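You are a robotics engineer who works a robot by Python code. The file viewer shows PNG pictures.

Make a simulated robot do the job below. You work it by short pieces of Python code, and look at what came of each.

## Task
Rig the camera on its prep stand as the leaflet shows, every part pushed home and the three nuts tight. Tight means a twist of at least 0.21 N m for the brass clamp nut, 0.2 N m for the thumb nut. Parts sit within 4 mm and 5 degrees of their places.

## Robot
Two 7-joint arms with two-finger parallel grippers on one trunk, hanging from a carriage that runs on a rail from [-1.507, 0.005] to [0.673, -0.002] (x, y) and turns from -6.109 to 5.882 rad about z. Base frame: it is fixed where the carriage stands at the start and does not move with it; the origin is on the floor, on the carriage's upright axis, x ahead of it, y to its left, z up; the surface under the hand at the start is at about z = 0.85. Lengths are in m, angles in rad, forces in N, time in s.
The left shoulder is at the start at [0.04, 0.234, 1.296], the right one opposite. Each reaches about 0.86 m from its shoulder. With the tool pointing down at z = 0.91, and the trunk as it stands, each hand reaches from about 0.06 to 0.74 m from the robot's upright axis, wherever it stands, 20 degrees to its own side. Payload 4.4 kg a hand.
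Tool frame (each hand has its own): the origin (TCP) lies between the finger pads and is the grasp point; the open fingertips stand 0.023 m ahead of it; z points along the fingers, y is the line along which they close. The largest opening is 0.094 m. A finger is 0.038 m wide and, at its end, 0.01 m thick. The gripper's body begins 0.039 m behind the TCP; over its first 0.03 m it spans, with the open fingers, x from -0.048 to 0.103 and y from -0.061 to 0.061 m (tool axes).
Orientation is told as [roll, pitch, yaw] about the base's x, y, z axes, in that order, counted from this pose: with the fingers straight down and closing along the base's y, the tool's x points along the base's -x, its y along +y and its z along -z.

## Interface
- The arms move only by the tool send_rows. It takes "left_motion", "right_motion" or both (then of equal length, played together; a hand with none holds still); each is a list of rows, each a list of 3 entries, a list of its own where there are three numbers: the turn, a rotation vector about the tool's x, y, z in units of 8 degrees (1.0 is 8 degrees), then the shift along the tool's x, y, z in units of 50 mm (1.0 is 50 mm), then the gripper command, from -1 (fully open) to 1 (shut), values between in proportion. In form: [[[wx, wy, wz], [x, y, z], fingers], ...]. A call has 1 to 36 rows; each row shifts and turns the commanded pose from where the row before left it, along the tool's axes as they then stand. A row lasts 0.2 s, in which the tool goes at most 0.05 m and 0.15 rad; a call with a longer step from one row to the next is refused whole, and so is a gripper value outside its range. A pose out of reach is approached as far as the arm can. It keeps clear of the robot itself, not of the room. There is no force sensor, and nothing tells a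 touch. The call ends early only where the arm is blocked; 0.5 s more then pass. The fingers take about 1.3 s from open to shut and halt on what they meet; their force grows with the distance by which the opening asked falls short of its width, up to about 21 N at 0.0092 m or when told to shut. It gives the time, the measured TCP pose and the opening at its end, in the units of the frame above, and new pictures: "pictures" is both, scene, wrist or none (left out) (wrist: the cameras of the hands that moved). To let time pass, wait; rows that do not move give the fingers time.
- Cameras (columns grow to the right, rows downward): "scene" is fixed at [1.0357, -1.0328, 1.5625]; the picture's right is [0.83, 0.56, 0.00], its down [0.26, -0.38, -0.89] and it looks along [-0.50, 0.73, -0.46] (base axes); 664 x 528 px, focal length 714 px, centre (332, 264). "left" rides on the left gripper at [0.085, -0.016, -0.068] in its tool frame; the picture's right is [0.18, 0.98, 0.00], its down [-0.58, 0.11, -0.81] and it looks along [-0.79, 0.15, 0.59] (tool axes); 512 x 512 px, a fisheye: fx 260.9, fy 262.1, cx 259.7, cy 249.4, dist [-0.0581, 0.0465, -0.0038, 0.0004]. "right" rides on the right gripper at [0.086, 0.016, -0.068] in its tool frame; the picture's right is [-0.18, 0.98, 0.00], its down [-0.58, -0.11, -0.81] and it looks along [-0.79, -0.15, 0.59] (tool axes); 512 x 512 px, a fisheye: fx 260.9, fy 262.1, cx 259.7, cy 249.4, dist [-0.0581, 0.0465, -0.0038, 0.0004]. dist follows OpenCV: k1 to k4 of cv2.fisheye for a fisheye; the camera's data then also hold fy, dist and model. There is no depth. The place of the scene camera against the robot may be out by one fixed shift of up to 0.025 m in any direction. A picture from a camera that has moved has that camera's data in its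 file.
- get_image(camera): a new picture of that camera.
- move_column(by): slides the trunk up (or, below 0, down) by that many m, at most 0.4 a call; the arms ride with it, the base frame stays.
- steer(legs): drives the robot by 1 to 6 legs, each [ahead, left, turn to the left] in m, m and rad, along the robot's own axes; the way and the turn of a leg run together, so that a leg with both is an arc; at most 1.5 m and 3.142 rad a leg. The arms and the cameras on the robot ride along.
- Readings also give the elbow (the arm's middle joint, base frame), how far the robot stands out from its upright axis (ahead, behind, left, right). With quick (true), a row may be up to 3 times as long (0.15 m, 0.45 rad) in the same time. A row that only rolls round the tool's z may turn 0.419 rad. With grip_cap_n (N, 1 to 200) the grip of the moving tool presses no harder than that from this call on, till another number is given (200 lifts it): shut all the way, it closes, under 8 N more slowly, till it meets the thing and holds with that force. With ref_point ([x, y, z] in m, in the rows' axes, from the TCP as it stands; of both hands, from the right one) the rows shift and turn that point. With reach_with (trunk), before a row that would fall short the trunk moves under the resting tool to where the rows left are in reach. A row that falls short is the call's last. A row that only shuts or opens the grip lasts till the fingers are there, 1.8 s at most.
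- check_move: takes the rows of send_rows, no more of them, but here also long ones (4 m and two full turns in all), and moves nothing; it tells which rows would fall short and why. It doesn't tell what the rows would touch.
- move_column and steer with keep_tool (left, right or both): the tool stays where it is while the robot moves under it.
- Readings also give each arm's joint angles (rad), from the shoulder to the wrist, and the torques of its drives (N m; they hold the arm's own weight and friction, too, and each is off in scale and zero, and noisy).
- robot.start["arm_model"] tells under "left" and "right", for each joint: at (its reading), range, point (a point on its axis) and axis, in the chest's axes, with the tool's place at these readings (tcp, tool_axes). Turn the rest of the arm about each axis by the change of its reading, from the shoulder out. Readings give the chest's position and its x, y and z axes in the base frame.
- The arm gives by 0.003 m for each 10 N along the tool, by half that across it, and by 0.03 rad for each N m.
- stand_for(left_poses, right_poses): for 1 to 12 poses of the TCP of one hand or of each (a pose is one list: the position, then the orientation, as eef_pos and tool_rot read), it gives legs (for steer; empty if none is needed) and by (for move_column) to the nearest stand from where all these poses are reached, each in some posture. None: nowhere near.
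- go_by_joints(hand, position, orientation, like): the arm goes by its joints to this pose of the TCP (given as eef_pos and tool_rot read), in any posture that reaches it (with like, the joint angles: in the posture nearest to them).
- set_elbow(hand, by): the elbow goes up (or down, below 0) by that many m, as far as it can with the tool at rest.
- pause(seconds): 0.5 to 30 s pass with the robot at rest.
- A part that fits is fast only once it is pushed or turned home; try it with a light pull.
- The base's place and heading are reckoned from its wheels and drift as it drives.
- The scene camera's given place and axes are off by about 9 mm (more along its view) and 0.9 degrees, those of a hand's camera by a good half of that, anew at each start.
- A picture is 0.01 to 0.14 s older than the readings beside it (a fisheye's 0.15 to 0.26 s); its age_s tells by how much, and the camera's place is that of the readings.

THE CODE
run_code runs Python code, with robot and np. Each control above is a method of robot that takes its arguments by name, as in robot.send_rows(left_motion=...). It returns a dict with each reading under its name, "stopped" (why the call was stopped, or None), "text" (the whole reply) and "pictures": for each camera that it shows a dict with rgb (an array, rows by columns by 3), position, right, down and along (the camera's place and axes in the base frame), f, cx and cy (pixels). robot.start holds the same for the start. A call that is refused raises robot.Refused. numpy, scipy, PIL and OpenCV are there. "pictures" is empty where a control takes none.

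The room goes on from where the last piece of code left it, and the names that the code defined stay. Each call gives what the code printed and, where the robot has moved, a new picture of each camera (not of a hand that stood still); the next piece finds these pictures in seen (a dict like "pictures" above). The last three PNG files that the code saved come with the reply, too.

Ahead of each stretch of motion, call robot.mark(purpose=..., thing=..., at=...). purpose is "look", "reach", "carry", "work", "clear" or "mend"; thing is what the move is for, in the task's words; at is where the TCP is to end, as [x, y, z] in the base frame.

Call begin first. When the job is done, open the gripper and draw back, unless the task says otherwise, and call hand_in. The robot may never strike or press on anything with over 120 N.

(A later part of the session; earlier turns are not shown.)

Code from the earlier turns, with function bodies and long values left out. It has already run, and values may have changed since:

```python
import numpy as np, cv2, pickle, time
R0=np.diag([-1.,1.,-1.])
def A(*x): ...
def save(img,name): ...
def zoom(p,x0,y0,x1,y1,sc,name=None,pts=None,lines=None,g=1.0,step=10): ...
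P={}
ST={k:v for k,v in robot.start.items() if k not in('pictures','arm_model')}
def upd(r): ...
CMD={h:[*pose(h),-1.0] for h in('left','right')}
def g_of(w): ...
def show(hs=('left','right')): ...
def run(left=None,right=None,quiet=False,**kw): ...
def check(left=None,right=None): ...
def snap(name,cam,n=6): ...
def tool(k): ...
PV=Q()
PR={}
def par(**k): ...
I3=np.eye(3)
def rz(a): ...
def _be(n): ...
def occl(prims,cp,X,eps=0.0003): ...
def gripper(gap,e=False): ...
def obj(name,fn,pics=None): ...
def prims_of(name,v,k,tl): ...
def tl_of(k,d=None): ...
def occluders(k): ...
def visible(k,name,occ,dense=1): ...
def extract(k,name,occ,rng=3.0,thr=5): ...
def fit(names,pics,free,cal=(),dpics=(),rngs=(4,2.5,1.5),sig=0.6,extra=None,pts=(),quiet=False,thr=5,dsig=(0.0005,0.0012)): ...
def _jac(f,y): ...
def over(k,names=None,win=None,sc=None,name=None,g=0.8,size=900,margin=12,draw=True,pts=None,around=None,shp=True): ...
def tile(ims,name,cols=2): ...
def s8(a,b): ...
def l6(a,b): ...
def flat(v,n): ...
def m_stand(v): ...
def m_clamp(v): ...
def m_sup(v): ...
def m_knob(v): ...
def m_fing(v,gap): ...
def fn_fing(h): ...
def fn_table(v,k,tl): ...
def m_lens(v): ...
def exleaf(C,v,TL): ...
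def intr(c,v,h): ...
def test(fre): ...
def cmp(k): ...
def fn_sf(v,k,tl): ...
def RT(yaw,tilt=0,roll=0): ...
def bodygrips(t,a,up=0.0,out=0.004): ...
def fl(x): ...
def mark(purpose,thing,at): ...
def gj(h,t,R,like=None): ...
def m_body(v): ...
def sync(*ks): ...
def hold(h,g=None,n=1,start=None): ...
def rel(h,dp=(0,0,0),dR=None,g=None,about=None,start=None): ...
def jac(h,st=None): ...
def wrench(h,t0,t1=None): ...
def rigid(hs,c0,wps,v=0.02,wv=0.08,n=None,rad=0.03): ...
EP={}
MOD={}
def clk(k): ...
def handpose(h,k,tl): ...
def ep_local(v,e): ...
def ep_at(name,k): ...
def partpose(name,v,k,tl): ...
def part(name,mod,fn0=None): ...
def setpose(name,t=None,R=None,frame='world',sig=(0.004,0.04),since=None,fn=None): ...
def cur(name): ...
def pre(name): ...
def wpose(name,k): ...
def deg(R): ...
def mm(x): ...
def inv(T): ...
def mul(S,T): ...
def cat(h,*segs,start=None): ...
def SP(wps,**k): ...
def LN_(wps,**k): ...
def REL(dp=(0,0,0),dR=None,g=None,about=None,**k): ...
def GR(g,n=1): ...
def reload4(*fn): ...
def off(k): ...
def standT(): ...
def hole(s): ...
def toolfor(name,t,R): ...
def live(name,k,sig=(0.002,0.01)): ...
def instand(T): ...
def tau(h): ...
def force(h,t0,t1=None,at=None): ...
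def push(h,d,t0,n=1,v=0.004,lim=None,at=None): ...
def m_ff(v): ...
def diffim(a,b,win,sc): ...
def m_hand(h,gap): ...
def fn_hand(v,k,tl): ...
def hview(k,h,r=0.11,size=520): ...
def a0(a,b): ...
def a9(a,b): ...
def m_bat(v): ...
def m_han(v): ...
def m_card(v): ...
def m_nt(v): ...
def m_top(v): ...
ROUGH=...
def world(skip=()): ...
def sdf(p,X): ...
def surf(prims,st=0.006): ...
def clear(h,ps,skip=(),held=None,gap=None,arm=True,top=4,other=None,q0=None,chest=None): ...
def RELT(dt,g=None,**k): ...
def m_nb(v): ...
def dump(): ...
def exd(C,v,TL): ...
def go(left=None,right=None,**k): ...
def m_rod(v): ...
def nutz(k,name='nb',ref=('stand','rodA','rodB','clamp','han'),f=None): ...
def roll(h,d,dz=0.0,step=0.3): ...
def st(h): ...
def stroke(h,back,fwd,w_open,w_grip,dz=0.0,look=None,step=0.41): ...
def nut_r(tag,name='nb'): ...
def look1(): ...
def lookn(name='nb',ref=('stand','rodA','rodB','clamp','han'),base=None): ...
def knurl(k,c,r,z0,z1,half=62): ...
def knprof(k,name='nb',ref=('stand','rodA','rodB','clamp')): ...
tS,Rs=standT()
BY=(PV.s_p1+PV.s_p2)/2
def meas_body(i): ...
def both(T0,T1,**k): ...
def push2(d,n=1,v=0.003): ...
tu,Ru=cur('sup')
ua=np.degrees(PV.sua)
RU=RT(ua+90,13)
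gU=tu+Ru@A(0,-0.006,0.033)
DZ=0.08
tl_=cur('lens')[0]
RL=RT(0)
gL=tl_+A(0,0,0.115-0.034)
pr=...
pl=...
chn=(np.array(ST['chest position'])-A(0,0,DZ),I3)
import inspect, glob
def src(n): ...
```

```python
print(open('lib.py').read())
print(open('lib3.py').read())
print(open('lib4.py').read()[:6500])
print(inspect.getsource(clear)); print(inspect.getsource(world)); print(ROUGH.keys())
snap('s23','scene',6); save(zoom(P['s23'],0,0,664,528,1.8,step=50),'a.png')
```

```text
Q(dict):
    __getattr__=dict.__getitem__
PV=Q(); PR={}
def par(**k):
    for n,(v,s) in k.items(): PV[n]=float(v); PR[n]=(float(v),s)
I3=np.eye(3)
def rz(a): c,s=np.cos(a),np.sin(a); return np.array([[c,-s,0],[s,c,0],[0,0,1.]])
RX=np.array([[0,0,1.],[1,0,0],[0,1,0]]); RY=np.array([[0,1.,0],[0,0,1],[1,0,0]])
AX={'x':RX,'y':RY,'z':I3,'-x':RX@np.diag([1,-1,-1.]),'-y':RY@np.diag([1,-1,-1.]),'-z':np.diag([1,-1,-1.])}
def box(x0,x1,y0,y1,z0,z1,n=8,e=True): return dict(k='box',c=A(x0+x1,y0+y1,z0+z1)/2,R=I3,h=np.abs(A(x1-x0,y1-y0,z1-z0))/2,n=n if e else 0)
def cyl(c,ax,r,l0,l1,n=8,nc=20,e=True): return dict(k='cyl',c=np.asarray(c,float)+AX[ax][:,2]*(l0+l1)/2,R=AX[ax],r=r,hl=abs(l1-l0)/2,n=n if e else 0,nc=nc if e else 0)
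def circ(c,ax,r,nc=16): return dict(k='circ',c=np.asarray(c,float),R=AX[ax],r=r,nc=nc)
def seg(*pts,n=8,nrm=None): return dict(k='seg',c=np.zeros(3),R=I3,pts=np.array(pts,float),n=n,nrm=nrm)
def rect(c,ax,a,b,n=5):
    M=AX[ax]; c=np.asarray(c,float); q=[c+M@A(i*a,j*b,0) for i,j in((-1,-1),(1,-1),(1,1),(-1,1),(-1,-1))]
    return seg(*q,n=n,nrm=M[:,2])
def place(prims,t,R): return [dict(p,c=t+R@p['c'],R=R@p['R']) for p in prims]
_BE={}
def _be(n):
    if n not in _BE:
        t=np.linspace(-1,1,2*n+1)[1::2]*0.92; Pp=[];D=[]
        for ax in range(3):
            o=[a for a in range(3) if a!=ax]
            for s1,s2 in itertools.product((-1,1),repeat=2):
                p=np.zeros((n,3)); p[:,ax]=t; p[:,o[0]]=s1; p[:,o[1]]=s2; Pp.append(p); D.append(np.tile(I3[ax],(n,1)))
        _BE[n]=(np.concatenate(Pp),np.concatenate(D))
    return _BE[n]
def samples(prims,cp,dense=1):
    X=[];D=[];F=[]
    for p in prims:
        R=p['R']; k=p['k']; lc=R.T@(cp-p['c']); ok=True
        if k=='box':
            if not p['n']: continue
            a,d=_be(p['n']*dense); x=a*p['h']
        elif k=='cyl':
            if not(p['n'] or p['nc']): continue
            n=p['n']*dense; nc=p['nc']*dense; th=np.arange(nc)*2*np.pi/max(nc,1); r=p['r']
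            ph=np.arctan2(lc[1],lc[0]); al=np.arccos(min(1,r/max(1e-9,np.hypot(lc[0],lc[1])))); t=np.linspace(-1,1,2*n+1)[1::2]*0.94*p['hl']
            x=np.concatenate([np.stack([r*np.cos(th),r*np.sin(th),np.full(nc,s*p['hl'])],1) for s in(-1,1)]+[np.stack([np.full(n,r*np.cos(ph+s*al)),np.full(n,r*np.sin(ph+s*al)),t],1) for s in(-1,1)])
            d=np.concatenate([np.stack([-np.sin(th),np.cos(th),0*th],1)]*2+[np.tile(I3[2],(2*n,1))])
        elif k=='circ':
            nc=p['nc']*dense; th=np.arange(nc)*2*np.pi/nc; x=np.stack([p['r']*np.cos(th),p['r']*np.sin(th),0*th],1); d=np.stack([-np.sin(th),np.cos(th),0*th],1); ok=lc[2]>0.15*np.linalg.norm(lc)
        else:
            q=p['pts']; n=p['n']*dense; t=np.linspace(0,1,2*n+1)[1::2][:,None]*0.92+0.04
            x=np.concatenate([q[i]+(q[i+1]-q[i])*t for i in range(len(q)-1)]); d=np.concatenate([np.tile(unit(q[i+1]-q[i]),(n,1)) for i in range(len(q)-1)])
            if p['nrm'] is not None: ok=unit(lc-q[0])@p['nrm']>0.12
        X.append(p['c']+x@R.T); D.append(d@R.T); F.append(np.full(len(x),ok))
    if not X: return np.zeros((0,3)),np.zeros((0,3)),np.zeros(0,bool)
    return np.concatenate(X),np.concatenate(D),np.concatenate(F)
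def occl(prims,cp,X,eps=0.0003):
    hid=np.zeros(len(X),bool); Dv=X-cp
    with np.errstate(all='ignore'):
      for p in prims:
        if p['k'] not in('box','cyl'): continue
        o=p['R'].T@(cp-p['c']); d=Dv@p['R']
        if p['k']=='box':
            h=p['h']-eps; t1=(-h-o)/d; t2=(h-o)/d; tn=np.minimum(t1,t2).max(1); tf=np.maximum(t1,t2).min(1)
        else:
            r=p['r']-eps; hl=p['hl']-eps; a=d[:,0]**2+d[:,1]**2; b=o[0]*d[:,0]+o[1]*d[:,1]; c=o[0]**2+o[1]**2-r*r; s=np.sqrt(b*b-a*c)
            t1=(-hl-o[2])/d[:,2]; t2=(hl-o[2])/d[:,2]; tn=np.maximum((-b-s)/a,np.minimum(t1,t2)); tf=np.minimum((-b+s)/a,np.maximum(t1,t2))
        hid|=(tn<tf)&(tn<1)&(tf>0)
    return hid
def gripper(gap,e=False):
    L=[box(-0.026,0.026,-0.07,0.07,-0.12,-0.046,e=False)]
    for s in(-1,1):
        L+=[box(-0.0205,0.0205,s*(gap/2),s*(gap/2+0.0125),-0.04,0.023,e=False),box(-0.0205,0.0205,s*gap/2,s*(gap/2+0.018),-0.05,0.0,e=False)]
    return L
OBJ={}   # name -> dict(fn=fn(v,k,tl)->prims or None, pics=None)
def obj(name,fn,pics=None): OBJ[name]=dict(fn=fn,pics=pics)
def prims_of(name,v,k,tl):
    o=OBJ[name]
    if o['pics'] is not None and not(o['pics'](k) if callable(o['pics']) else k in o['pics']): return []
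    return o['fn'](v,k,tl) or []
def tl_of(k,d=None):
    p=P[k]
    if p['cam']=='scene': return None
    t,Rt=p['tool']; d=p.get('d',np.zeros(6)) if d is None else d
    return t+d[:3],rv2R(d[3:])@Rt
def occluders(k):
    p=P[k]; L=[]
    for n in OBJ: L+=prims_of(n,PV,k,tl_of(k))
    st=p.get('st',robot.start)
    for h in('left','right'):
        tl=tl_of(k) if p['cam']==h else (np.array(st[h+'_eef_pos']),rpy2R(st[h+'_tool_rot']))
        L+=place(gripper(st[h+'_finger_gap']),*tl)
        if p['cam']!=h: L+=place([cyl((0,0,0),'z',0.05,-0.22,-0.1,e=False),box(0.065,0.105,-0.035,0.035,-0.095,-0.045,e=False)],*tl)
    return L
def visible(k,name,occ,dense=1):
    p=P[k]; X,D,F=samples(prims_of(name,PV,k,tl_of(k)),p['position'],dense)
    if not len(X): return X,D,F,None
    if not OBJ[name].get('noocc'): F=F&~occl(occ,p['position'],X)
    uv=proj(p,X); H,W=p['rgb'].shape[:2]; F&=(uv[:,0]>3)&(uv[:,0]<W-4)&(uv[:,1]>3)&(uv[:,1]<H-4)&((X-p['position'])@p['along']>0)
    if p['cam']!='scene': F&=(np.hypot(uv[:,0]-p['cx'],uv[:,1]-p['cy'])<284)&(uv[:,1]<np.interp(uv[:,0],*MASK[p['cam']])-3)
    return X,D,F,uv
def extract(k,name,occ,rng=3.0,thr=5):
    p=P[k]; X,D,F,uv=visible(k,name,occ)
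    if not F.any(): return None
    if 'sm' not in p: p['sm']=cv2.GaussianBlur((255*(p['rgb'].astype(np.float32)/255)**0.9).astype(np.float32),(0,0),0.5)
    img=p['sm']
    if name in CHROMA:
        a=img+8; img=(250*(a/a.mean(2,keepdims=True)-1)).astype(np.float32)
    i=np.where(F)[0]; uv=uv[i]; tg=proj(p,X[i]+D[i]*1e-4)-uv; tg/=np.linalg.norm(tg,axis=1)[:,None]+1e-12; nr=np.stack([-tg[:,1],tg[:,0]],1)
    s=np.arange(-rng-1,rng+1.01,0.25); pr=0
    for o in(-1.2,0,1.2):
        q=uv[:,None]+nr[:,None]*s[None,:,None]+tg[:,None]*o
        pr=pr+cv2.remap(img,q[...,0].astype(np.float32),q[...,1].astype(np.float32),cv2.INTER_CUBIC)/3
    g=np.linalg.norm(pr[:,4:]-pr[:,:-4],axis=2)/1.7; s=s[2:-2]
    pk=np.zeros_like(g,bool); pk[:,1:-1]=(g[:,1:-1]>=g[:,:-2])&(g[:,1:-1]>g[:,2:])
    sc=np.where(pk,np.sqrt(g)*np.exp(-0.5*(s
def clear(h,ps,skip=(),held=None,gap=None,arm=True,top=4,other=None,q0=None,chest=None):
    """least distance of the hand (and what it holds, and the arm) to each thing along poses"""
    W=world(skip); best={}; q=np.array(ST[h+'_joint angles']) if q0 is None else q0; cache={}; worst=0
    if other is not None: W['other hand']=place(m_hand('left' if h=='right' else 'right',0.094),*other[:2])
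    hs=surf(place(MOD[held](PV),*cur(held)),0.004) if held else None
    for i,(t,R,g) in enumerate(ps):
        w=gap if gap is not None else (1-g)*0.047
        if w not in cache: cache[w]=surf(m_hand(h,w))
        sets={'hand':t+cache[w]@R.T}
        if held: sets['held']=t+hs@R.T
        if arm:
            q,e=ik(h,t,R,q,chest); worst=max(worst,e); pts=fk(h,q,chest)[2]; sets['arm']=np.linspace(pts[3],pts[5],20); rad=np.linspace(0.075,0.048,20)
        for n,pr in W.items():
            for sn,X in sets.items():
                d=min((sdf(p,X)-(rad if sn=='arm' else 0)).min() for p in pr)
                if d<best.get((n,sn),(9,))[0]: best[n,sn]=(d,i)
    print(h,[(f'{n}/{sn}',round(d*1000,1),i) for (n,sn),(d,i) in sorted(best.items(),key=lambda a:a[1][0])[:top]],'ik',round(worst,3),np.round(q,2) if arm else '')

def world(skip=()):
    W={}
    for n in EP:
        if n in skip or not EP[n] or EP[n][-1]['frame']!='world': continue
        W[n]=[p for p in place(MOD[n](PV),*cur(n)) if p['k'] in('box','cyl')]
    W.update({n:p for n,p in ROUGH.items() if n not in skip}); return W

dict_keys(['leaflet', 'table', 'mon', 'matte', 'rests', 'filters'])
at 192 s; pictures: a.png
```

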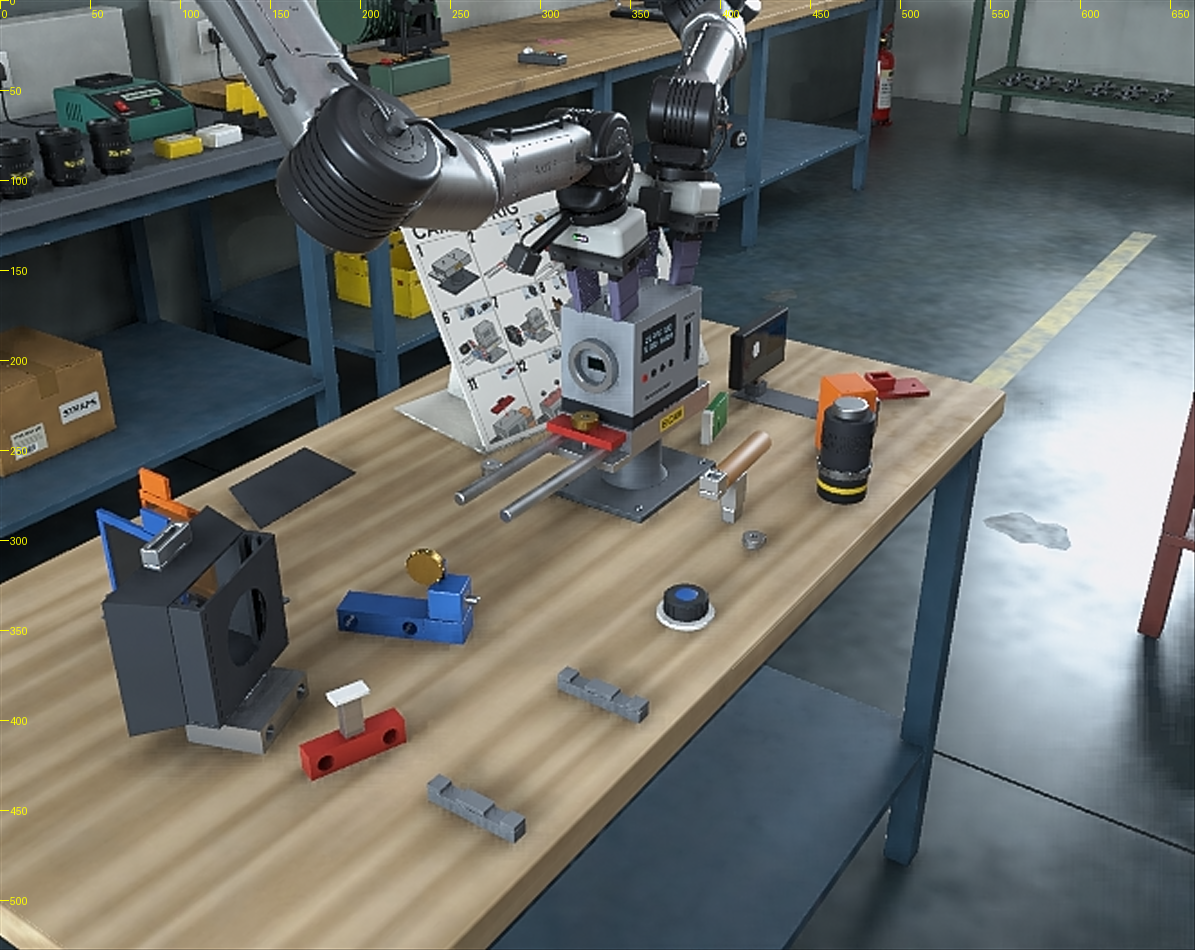

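```python
for i,(a,b) in enumerate(zip(pl,pr+[pr[-1]])): print(i,mm(a[0]),deg(a[1]@R0.T),round(a[2],2),'|',mm(b[0]),deg(b[1]@R0.T),round(b[2],2))
clear('left',pl); clear('right',pr)
print({k:round(v*1000,1) for k,v in PV.items() if k.startswith(('u_','g_','k_','l_','s_','cl_','c_'))})
for n in ['sup','ff','knob','lens','rodA','rodB','clamp','nb','body']: print(n,mm(cur(n)[0]),deg(cur(n)[1]),'stand',mm(instand(cur(n))[0]),deg(instand(cur(n))[1]), EP[n][-1].get('pre'))
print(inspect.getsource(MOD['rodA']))
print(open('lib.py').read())
```

```text
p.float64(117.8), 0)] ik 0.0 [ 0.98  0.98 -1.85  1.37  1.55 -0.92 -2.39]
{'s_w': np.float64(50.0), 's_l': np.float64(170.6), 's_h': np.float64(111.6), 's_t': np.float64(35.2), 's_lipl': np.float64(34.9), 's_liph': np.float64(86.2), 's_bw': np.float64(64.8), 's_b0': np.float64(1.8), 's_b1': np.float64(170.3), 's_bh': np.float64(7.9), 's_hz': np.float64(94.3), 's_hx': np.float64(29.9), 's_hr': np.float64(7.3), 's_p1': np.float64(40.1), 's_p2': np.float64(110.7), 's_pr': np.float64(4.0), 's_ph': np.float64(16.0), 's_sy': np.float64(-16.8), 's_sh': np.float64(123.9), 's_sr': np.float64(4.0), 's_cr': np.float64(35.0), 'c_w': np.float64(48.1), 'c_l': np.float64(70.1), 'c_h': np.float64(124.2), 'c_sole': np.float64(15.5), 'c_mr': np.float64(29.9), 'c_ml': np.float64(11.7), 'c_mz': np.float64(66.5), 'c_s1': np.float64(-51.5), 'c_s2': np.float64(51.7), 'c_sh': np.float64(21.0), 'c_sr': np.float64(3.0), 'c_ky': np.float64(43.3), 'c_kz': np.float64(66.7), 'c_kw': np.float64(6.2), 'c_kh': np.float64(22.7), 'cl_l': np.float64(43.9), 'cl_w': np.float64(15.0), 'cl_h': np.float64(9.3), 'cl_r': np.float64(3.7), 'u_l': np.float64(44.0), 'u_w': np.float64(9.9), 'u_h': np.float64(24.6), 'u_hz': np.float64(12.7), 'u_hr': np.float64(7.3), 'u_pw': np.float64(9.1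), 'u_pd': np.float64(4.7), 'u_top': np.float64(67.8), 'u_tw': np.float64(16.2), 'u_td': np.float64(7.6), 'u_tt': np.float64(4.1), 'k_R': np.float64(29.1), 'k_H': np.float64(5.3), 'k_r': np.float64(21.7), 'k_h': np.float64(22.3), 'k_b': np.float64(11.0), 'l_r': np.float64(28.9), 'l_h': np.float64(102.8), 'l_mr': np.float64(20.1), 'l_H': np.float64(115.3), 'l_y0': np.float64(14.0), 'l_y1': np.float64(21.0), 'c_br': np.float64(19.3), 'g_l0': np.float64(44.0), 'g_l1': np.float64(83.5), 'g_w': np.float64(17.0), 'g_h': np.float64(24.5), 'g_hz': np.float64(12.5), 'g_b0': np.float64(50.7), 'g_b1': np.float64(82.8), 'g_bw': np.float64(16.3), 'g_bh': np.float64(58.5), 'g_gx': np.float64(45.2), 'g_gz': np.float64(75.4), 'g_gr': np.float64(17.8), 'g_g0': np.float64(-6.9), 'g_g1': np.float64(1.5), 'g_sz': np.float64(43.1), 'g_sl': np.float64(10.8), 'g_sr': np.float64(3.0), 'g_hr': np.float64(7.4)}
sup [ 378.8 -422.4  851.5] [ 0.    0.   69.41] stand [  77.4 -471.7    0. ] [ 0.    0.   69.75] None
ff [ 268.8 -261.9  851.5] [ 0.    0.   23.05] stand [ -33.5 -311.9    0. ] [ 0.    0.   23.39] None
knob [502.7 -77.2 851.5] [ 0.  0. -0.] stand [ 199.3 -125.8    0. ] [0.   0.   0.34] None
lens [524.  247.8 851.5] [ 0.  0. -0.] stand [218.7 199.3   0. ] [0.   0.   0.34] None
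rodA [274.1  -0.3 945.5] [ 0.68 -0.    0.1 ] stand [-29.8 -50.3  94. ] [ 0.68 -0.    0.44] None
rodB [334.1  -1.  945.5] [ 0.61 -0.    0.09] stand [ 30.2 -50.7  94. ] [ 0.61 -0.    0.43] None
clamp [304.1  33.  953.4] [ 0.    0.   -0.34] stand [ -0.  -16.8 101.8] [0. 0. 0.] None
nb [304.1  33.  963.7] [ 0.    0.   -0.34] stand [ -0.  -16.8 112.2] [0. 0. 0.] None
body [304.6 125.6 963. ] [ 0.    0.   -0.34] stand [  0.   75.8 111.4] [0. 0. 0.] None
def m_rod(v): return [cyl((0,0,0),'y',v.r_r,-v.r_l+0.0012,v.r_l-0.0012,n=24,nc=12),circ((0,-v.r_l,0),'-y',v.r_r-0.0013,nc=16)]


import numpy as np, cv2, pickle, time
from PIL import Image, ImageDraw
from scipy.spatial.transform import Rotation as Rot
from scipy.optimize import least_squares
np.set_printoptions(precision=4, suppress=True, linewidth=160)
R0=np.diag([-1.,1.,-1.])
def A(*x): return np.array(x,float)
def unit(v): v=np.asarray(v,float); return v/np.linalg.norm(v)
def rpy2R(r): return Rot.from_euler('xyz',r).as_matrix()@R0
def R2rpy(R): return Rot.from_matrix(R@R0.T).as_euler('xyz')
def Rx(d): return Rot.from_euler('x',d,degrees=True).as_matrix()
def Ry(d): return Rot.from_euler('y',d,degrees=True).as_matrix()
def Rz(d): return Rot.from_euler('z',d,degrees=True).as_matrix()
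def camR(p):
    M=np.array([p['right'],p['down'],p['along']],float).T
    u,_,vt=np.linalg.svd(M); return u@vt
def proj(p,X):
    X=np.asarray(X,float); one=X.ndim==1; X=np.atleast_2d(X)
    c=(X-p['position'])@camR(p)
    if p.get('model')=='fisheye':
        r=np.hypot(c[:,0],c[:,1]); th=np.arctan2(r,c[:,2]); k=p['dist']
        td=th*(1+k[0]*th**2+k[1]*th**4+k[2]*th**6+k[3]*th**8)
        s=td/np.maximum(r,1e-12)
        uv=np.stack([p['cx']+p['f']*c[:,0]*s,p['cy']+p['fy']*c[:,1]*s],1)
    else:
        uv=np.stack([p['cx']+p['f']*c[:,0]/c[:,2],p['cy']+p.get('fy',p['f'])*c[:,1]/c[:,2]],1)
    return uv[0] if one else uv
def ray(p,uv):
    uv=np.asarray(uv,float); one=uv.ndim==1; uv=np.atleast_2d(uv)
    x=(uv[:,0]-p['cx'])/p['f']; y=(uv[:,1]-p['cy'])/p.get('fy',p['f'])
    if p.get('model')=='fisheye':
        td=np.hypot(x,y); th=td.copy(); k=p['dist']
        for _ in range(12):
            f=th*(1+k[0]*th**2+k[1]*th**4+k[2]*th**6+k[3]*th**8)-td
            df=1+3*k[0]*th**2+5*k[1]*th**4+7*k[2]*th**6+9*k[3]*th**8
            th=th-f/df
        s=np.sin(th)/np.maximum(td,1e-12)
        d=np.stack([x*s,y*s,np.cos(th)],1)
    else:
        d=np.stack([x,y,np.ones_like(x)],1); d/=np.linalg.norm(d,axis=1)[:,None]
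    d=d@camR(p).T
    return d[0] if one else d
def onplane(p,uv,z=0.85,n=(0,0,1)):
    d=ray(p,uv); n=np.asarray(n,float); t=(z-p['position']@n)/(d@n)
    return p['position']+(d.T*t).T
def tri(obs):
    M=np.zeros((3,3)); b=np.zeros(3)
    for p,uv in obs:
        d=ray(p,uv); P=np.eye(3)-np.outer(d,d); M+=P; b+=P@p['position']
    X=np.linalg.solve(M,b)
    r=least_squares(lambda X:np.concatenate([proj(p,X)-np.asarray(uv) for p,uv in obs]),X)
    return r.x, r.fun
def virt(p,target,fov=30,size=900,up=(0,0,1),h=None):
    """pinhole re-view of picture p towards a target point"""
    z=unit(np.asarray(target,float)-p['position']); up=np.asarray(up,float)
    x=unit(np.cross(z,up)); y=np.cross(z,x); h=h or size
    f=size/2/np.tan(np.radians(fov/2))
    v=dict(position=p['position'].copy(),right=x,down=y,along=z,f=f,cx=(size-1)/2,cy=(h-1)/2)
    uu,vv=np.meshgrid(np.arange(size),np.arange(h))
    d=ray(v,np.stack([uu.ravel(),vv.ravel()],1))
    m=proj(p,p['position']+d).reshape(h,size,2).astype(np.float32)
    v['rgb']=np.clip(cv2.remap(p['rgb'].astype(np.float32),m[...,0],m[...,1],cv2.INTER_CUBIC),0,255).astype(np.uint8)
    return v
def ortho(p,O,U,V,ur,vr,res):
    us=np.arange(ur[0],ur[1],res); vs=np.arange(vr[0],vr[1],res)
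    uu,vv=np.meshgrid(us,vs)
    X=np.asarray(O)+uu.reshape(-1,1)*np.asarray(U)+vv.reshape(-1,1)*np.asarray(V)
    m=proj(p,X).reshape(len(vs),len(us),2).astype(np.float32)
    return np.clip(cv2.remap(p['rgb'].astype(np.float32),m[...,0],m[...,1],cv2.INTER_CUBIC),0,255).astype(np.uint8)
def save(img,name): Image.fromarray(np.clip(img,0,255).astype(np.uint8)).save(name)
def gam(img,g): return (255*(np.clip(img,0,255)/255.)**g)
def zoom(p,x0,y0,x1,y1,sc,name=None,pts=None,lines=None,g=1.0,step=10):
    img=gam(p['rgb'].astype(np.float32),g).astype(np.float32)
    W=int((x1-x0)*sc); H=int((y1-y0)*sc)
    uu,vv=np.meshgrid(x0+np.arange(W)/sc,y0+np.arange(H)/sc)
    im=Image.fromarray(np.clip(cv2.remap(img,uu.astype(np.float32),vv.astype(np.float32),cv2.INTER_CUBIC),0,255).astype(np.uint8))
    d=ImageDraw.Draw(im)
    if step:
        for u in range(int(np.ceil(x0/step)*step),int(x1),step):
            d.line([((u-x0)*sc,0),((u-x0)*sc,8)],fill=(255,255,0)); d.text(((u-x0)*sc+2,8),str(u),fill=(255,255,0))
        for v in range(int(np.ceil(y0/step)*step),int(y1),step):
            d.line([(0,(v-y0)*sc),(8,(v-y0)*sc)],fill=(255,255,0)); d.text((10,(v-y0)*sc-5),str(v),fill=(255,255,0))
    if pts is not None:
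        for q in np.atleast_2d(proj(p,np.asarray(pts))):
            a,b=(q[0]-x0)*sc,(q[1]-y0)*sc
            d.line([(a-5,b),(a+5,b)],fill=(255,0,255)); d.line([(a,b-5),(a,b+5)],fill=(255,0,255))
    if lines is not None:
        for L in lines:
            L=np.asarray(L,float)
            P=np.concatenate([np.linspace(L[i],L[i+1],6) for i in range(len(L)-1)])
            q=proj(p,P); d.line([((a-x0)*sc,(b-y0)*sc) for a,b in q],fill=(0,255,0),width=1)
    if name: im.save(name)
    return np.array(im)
at 192 s; pictures: none, as the robot has not moved
```

```python
np.set_printoptions(legacy='1.25')
for i,(a,b) in enumerate(zip(pl,pr+[pr[-1]])): print(i,mm(a[0]),np.round(deg(a[1]@R0.T)),round(a[2],2),'|',mm(b[0]),np.round(deg(b[1]@R0.T)),round(b[2],2))
clear('left',pl); clear('right',pr)
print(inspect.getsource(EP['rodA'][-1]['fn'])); print([ (k,round(PV[k]*1000,1),PR[k]) for k in PV if k.startswith('r')][:30])
```

```text
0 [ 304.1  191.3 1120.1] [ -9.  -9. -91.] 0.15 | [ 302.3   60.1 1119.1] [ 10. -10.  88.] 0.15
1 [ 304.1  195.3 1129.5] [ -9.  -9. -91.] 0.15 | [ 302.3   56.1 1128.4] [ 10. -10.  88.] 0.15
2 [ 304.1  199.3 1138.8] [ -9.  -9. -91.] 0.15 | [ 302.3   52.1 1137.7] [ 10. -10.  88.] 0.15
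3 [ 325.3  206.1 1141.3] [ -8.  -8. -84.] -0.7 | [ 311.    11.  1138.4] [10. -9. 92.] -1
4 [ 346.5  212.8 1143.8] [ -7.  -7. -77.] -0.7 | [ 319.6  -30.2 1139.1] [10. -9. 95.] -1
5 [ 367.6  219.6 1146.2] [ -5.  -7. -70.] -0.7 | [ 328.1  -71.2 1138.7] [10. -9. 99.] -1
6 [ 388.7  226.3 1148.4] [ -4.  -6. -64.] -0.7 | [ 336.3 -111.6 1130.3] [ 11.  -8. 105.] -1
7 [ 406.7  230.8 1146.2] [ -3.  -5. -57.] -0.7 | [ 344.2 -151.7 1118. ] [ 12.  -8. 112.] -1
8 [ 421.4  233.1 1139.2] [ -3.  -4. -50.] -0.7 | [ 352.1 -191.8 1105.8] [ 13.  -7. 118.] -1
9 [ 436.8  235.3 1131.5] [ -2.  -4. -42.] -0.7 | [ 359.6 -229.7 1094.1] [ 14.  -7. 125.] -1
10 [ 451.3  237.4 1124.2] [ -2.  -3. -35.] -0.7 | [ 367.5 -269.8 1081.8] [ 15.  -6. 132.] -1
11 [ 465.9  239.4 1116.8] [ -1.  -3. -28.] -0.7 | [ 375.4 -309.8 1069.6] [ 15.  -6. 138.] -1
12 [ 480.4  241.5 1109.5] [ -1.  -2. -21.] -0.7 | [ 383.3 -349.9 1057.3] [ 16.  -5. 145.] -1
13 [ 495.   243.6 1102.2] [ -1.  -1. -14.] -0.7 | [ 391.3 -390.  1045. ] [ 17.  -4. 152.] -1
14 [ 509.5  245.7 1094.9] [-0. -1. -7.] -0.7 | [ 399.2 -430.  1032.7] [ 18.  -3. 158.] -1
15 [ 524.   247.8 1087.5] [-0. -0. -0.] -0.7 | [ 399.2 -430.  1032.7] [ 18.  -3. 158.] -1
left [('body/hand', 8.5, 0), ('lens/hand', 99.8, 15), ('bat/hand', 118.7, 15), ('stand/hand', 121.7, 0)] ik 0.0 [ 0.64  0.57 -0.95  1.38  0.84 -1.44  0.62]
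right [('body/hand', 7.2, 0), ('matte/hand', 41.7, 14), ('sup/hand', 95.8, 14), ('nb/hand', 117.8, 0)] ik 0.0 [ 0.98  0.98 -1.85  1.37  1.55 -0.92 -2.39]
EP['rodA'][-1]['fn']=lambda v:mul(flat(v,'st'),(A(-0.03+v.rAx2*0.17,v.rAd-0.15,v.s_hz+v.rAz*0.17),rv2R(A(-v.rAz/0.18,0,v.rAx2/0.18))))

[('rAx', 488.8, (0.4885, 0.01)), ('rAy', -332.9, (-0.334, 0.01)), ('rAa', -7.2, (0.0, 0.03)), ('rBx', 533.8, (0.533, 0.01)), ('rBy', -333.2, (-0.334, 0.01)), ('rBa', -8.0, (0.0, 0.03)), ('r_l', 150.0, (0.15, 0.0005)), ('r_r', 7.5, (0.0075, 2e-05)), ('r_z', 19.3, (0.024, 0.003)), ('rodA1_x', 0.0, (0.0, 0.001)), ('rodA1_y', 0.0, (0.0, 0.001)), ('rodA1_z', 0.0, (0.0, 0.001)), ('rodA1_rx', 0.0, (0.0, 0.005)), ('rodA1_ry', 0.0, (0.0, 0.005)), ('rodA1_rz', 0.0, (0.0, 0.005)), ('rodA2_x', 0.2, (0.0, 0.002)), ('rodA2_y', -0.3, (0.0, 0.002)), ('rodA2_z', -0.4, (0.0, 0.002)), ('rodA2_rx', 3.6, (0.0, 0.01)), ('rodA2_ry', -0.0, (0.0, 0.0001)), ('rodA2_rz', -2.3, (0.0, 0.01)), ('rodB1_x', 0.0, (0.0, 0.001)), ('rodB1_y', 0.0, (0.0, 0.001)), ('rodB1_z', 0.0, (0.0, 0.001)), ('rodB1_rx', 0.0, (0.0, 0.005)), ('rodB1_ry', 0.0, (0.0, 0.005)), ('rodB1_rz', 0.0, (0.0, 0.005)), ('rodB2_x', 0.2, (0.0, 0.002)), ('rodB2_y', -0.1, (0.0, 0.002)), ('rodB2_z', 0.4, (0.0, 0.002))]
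at 192 s; pictures: none, as the robot has not moved
```

```python
mark('reach','lens support',gU)
r=run(left=pl,right=pr,quiet=True)
if not r['stopped']:
    r=robot.move_column(by=-DZ); upd(r)
    for h in('left','right'): CMD[h][0]=CMD[h][0]-A(0,0,DZ)
    print(r['stopped'],ST['chest position']); show()
    snap('r33','right',4); snap('l43','left',4); snap('s24','scene',4)
    fit(['sup'],['r33'],[],dpics=['r33'],rngs=(8,4,2),dsig=(0.002,0.006))
    fit(['lens','bat'],['l43'],[],dpics=['l43'],rngs=(8,4,2),dsig=(0.002,0.006))
    tile([over('r33',['sup'],size=700,margin=50),over('l43',['lens'],size=700,margin=50)],'a.png')
```

```text
None [-0.0004, 0.0003, 1.4864]
left pos [0.5235 0.2482 1.0088] err mm [-0.5  0.4  1.3] deg [-0.06  0.11  0.34] gap 0.0797 
   q [0.646, 0.578, -0.97, 1.396, 0.85, -1.436, 0.637] tau [16.88, 5.22, 9.39, 3.64, -0.04, 0.26, -0.06] elbow [0.2519, 0.4152, 1.2344]
right pos [ 0.4008 -0.4293  0.9528] err mm [1.6 0.7 0.1] deg [ 0.11 -0.03 -0.04] gap 0.0937 
   q [1.023, 0.977, -1.913, 1.37, 1.583, -0.895, -2.395] tau [14.39, 7.81, 5.9, -0.12, 0.16, -0.27, -0.01] elbow [0.2323, -0.5272, 1.3565]

r33 [-1.6 -0.1  0.7 -1.7  1.1  3.4]; n {'r33': 117} rms 0.35

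l43 [ 0.  -0.4  0.1  5.  -2.6  0.1]; n {'l43': 143} rms 0.59
at 198 s; pictures: scene, right, left, a.png
```

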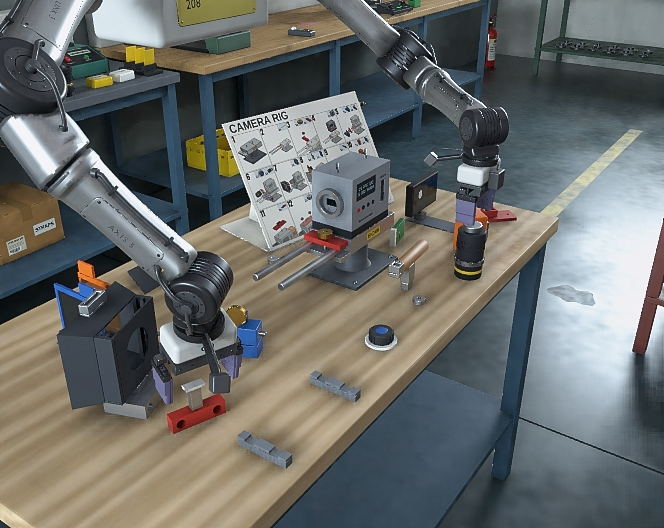

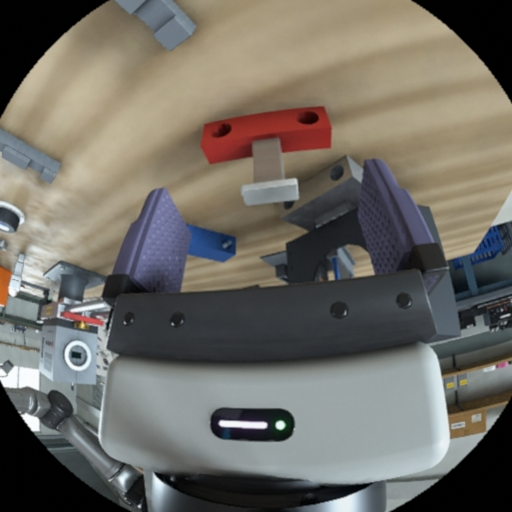

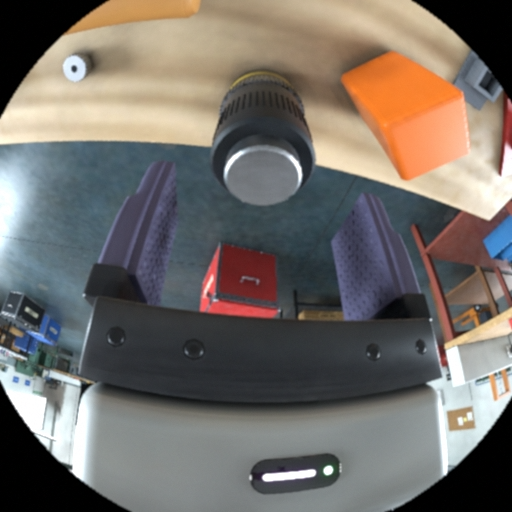

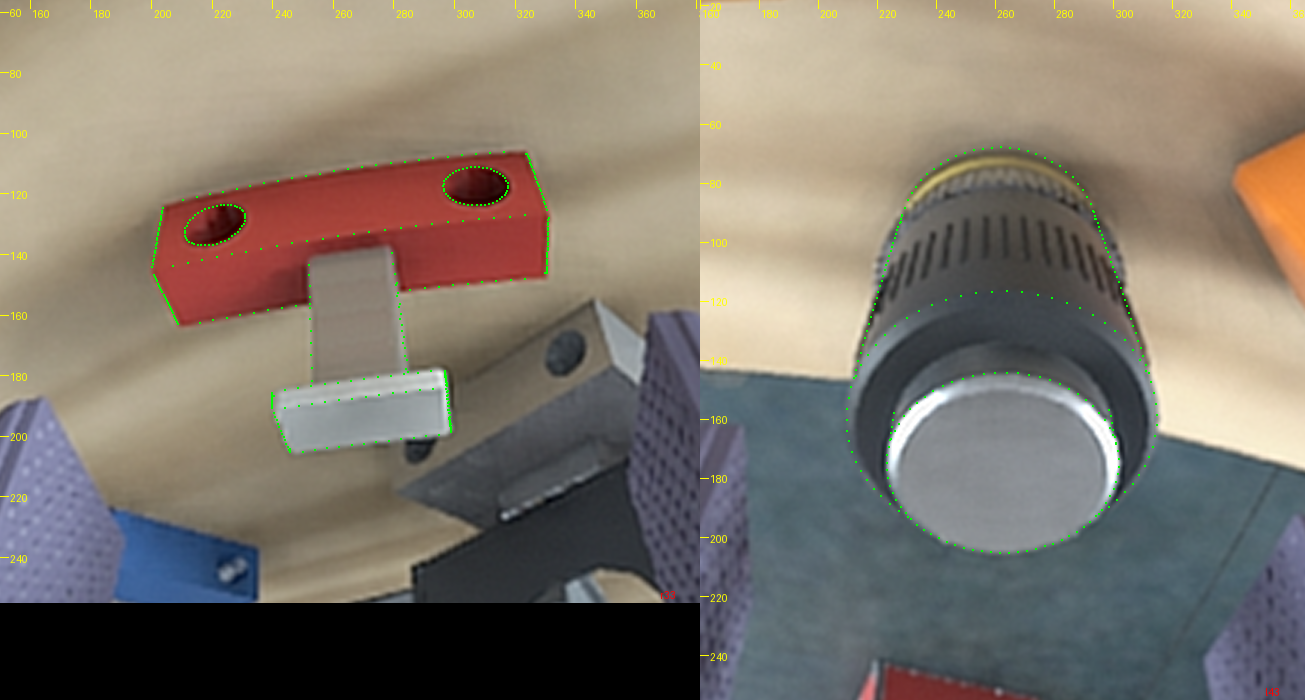

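```python
print('sup in tool now',mm(mul(inv(tool('r33')),cur('sup'))[0]))
print('sup in tool at goal',mm(mul(inv((gU,RU)),cur('sup'))[0]), deg(RU.T@cur('sup')[1]))
ps=cat('right',LN_([(gU+RU@A(0,0,-0.02),RU,-1,0.03),(gU,RU,-1,0.012)]))
clear('right',ps)
```

```text
sup in tool now [  3.    0.4 104.8]
sup in tool at goal [ 1.6 -0.  33.5] [ 120.4  -120.4   -13.72]
right [('sup/hand', 3.0, 2), ('table/hand', 6.8, 3), ('matte/hand', 29.5, 3), ('matte/arm', 43.3, 3)] ik 0.0 [ 0.89  0.86 -1.91  1.17  1.63 -0.79 -2.47]
at 198 s; pictures: none, as the robot has not moved
```

```python
mark('reach','lens support',gU)
r=go(right=ps,quiet=True)
snap('r34','right',3)
fit(['sup'],['r34'],[],dpics=['r34'],rngs=(6,3,2),dsig=(0.002,0.006))
print('sup in tool',mm(mul(inv(tool('r34')),cur('sup'))[0]), deg(RU.T@tool('r34')[1]))
e=mul(inv(tool('r34')),cur('sup'))[0]
if not r['stopped'] and abs(e[1])<0.002:
    run(right=hold('right',1.0)); snap('r35','right',4)
    tile([over('r34',['sup'],size=600,margin=40),over('r35',['sup'],size=600,margin=40)],'a.png')
```

```text
r34 [-0.7  0.8 -0.6  4.4  3.4  1. ]; n {'r34': 84} rms 0.46
sup in tool [ 2.   0.9 33.1] [ 0.3  -0.38  0.03]
t 200.0 chest [-0.0005, 0.0003, 1.4863]
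right pos [ 0.385  -0.4247  0.884 ] err mm [ 0.6 -0.2 -0.5] deg [ 0.11 -0.03 -0.15] gap 0.0872 
   q [0.874, 0.859, -1.88, 1.169, 1.616, -0.801, -2.475] tau [14.81, 8.82, 4.33, -0.07, 0.06, -0.25, 0.09] elbow [0.2367, -0.4944, 1.308]
at 200 s; pictures: scene, right, a.png
```

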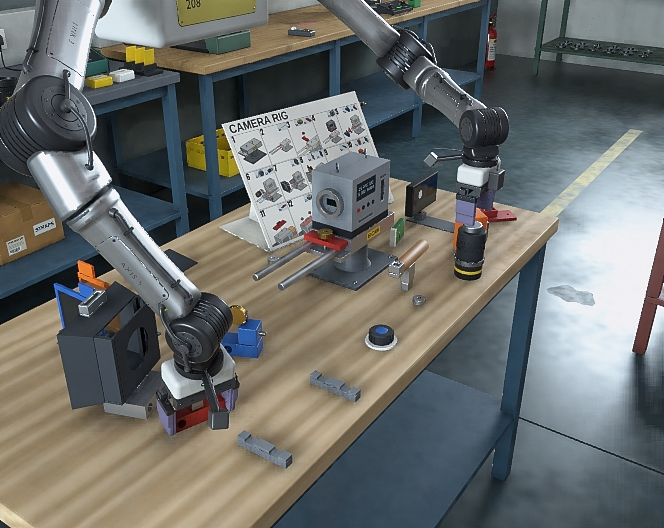

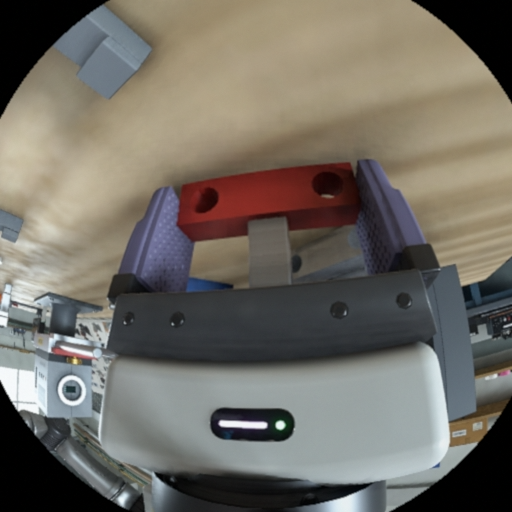

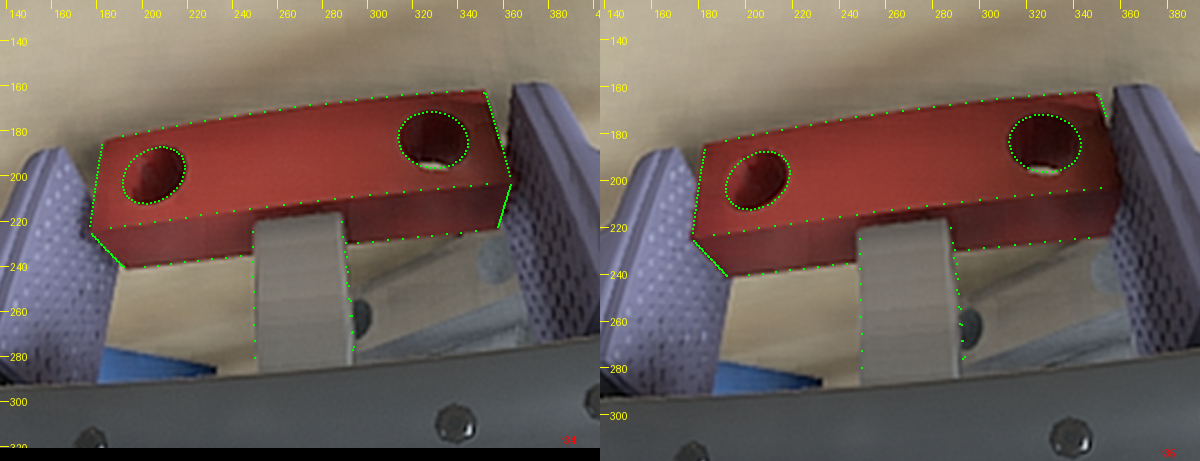

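```python
fit(['sup'],['r35'],[],dpics=['r35'],rngs=(4,2),dsig=(0.002,0.006),quiet=True)
f=setpose('sup',*mul(inv(tool('r35')),cur('sup')),frame='right',sig=(0.001,0.01),since=clk('r35'))
fit(['sup'],['r35'],[f],rngs=(3,2))
print(mm(cur('sup')[0]),deg(cur('sup')[1]))
def S(x,y,z): return tS+Rs@A(x,y,z)/1000
print(tS,deg(Rs))
# which way round is the part frame? keep its yaw change at -69.4
tg,Rg=toolfor('sup',S(0.5,-250,94.3-12.7-1.5),Rs)
print(mm(tg),deg(Rg@RT(90,13).T))
ps=cat('right',REL((0,0,0.012),v=0.012),SP([(A(0.375,-0.40,0.99),RT(140,13),None),(A(0.315,-0.235,1.0),RT(95,13),None),(tg+A(0,0,0.012),Rg,None)],v=0.04),LN_([(tg,Rg,None)],v=0.015))
clear('right',ps,held='sup',gap=0.088,top=6); print(len(ps))
```

```text
sup1_x=0.1(0.2) sup1_y=-0.0(0.1) sup1_z=-0.1(0.3) sup1_rx=1.2(5.1) sup1_ry=5.8(7.2) sup1_rz=2.1(5.3)
n {'r35': 59} rms 0.38
[ 1.6 -0.  33.6] [ 120.14 -120.03  -14.2 ]
[0.3042 0.0498 0.8515] [ 0.    0.   -0.34]
[ 303.1 -206.5  964.7] [ 0.52 -0.04 -0.29]
right [('table/held', 12.3, 0), ('matte/hand', 17.2, 9), ('ff/held', 17.5, 9), ('table/hand', 18.8, 0), ('ff/hand', 27.6, 11), ('rodB/hand', 33.5, 11)] ik 0.0 [ 0.74  0.9  -1.72  1.94  0.79 -0.86 -0.3 ]
12
at 200 s; pictures: none, as the robot has not moved
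```

```python
mark('carry','lens support',tg)
go(right=ps)
snap('r36','right',5); snap('s25','scene',5)
fit(['stand','body','clamp','nb','rodA','rodB'],['r36'],[],dpics=['r36'],rngs=(6,3,2),dsig=(0.002,0.006))
tile([over('r36',['sup','rodA','rodB','clamp','stand','body'],win=(150,140,400,330),size=1200)],'a.png')
```

```text
t 202.9 chest [-0.0006, 0.0004, 1.4863]
right pos [ 0.3032 -0.2046  0.9645] err mm [ 0.1  1.9 -0.2] deg [ 0.34  0.1  -0.03] gap 0.0872 
   q [0.792, 0.89, -1.787, 1.941, 0.794, -0.834, -0.272] tau [11.84, 7.27, 5.34, 4.63, 0.07, 0.1, -0.04] elbow [0.221, -0.5035, 1.3013]

r36 [1.6 0.4 0.8 2.3 1.7 5.3]; n {'r36': 73} rms 0.62
at 203 s; pictures: scene, right, a.png
```

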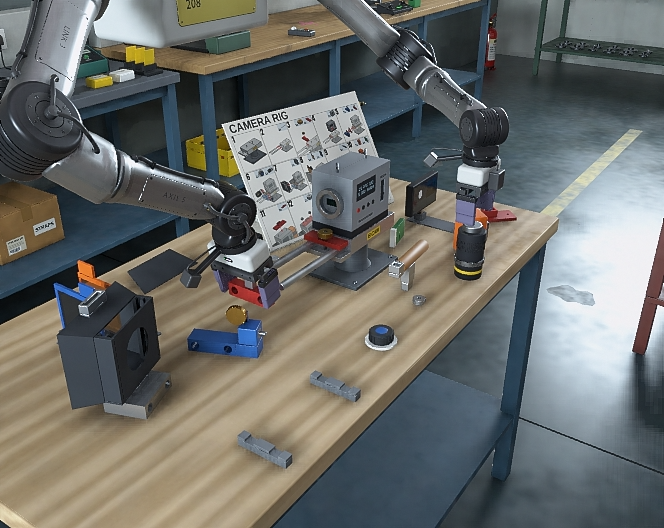

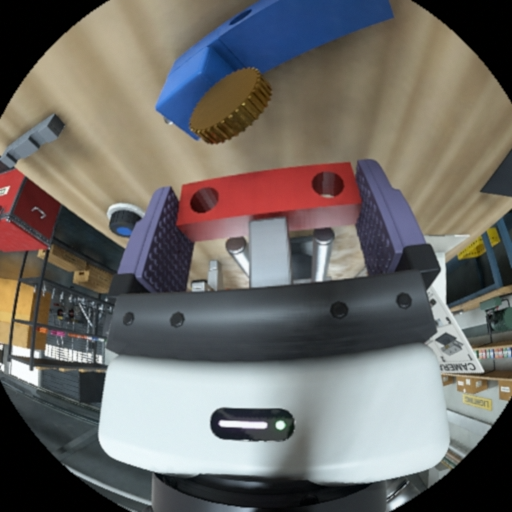

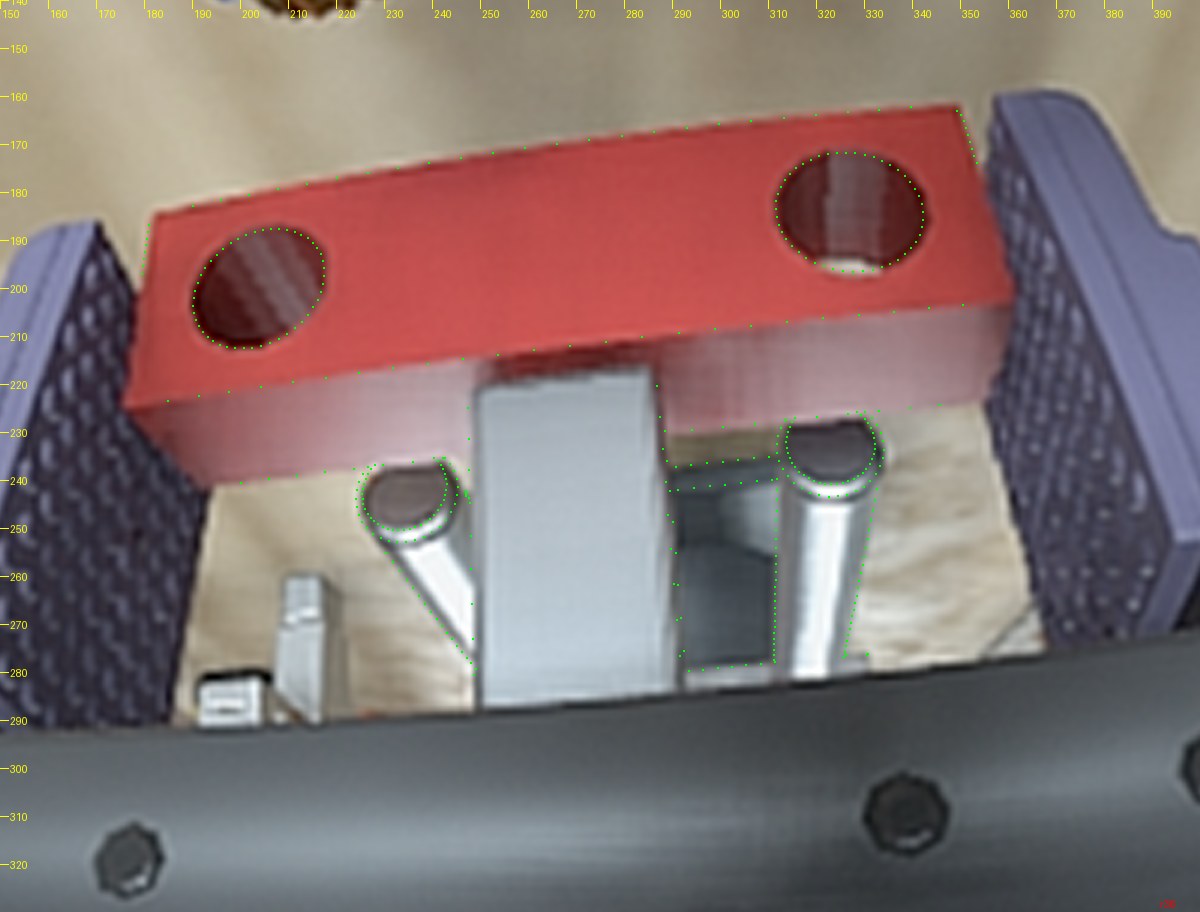

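```python
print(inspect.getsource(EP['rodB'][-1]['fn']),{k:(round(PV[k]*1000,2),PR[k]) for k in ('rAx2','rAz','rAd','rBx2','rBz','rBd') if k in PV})
def ends(k,name='sup',y=None):
    T_=wpose(name,k); out=[]
    for r_ in('rodA','rodB'):
        t,R=cur(r_); e=t+R@A(0,-0.15,0); out.append(T_[1].T@(e-T_[0])); print(r_,'end stand',mm(Rs.T@(e-tS)),'in part',mm(out[-1]))
    print('part stand',mm(instand(T_)[0]),deg(instand(T_)[1])); return np.array(out)
P['r36']['d']=np.zeros(6)
fit(['sup'],['r36'],[pre('sup')],rngs=(3,2))
fit(['stand','rodA','rodB'],['r36','s24'],['rAx2','rAz','rBx2','rBz'],dpics=['r36'],rngs=(4,2.5,1.5),dsig=(0.001,0.004))
ends('r36')
tile([over('r36',['sup','rodA','rodB','clamp','stand','body'],win=(205,210,355,295),size=1200),over('s24',['rodA','rodB'],size=1000)],'a.png',1)
```

```text
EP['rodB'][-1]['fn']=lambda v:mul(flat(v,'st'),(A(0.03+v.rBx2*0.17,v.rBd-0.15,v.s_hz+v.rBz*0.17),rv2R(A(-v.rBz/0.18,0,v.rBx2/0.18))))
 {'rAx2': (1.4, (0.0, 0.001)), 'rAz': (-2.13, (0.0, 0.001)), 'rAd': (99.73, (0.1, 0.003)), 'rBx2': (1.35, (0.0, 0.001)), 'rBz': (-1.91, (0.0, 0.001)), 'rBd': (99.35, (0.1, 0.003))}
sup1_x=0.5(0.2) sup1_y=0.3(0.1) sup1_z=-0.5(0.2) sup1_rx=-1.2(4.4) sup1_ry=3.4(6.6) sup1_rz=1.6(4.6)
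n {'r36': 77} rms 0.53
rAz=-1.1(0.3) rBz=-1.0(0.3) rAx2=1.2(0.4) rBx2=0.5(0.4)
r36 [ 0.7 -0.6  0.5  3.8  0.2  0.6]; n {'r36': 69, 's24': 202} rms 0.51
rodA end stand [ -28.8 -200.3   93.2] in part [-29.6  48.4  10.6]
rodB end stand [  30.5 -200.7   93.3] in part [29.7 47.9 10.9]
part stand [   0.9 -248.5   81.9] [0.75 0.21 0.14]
at 203 s; pictures: a.png
```

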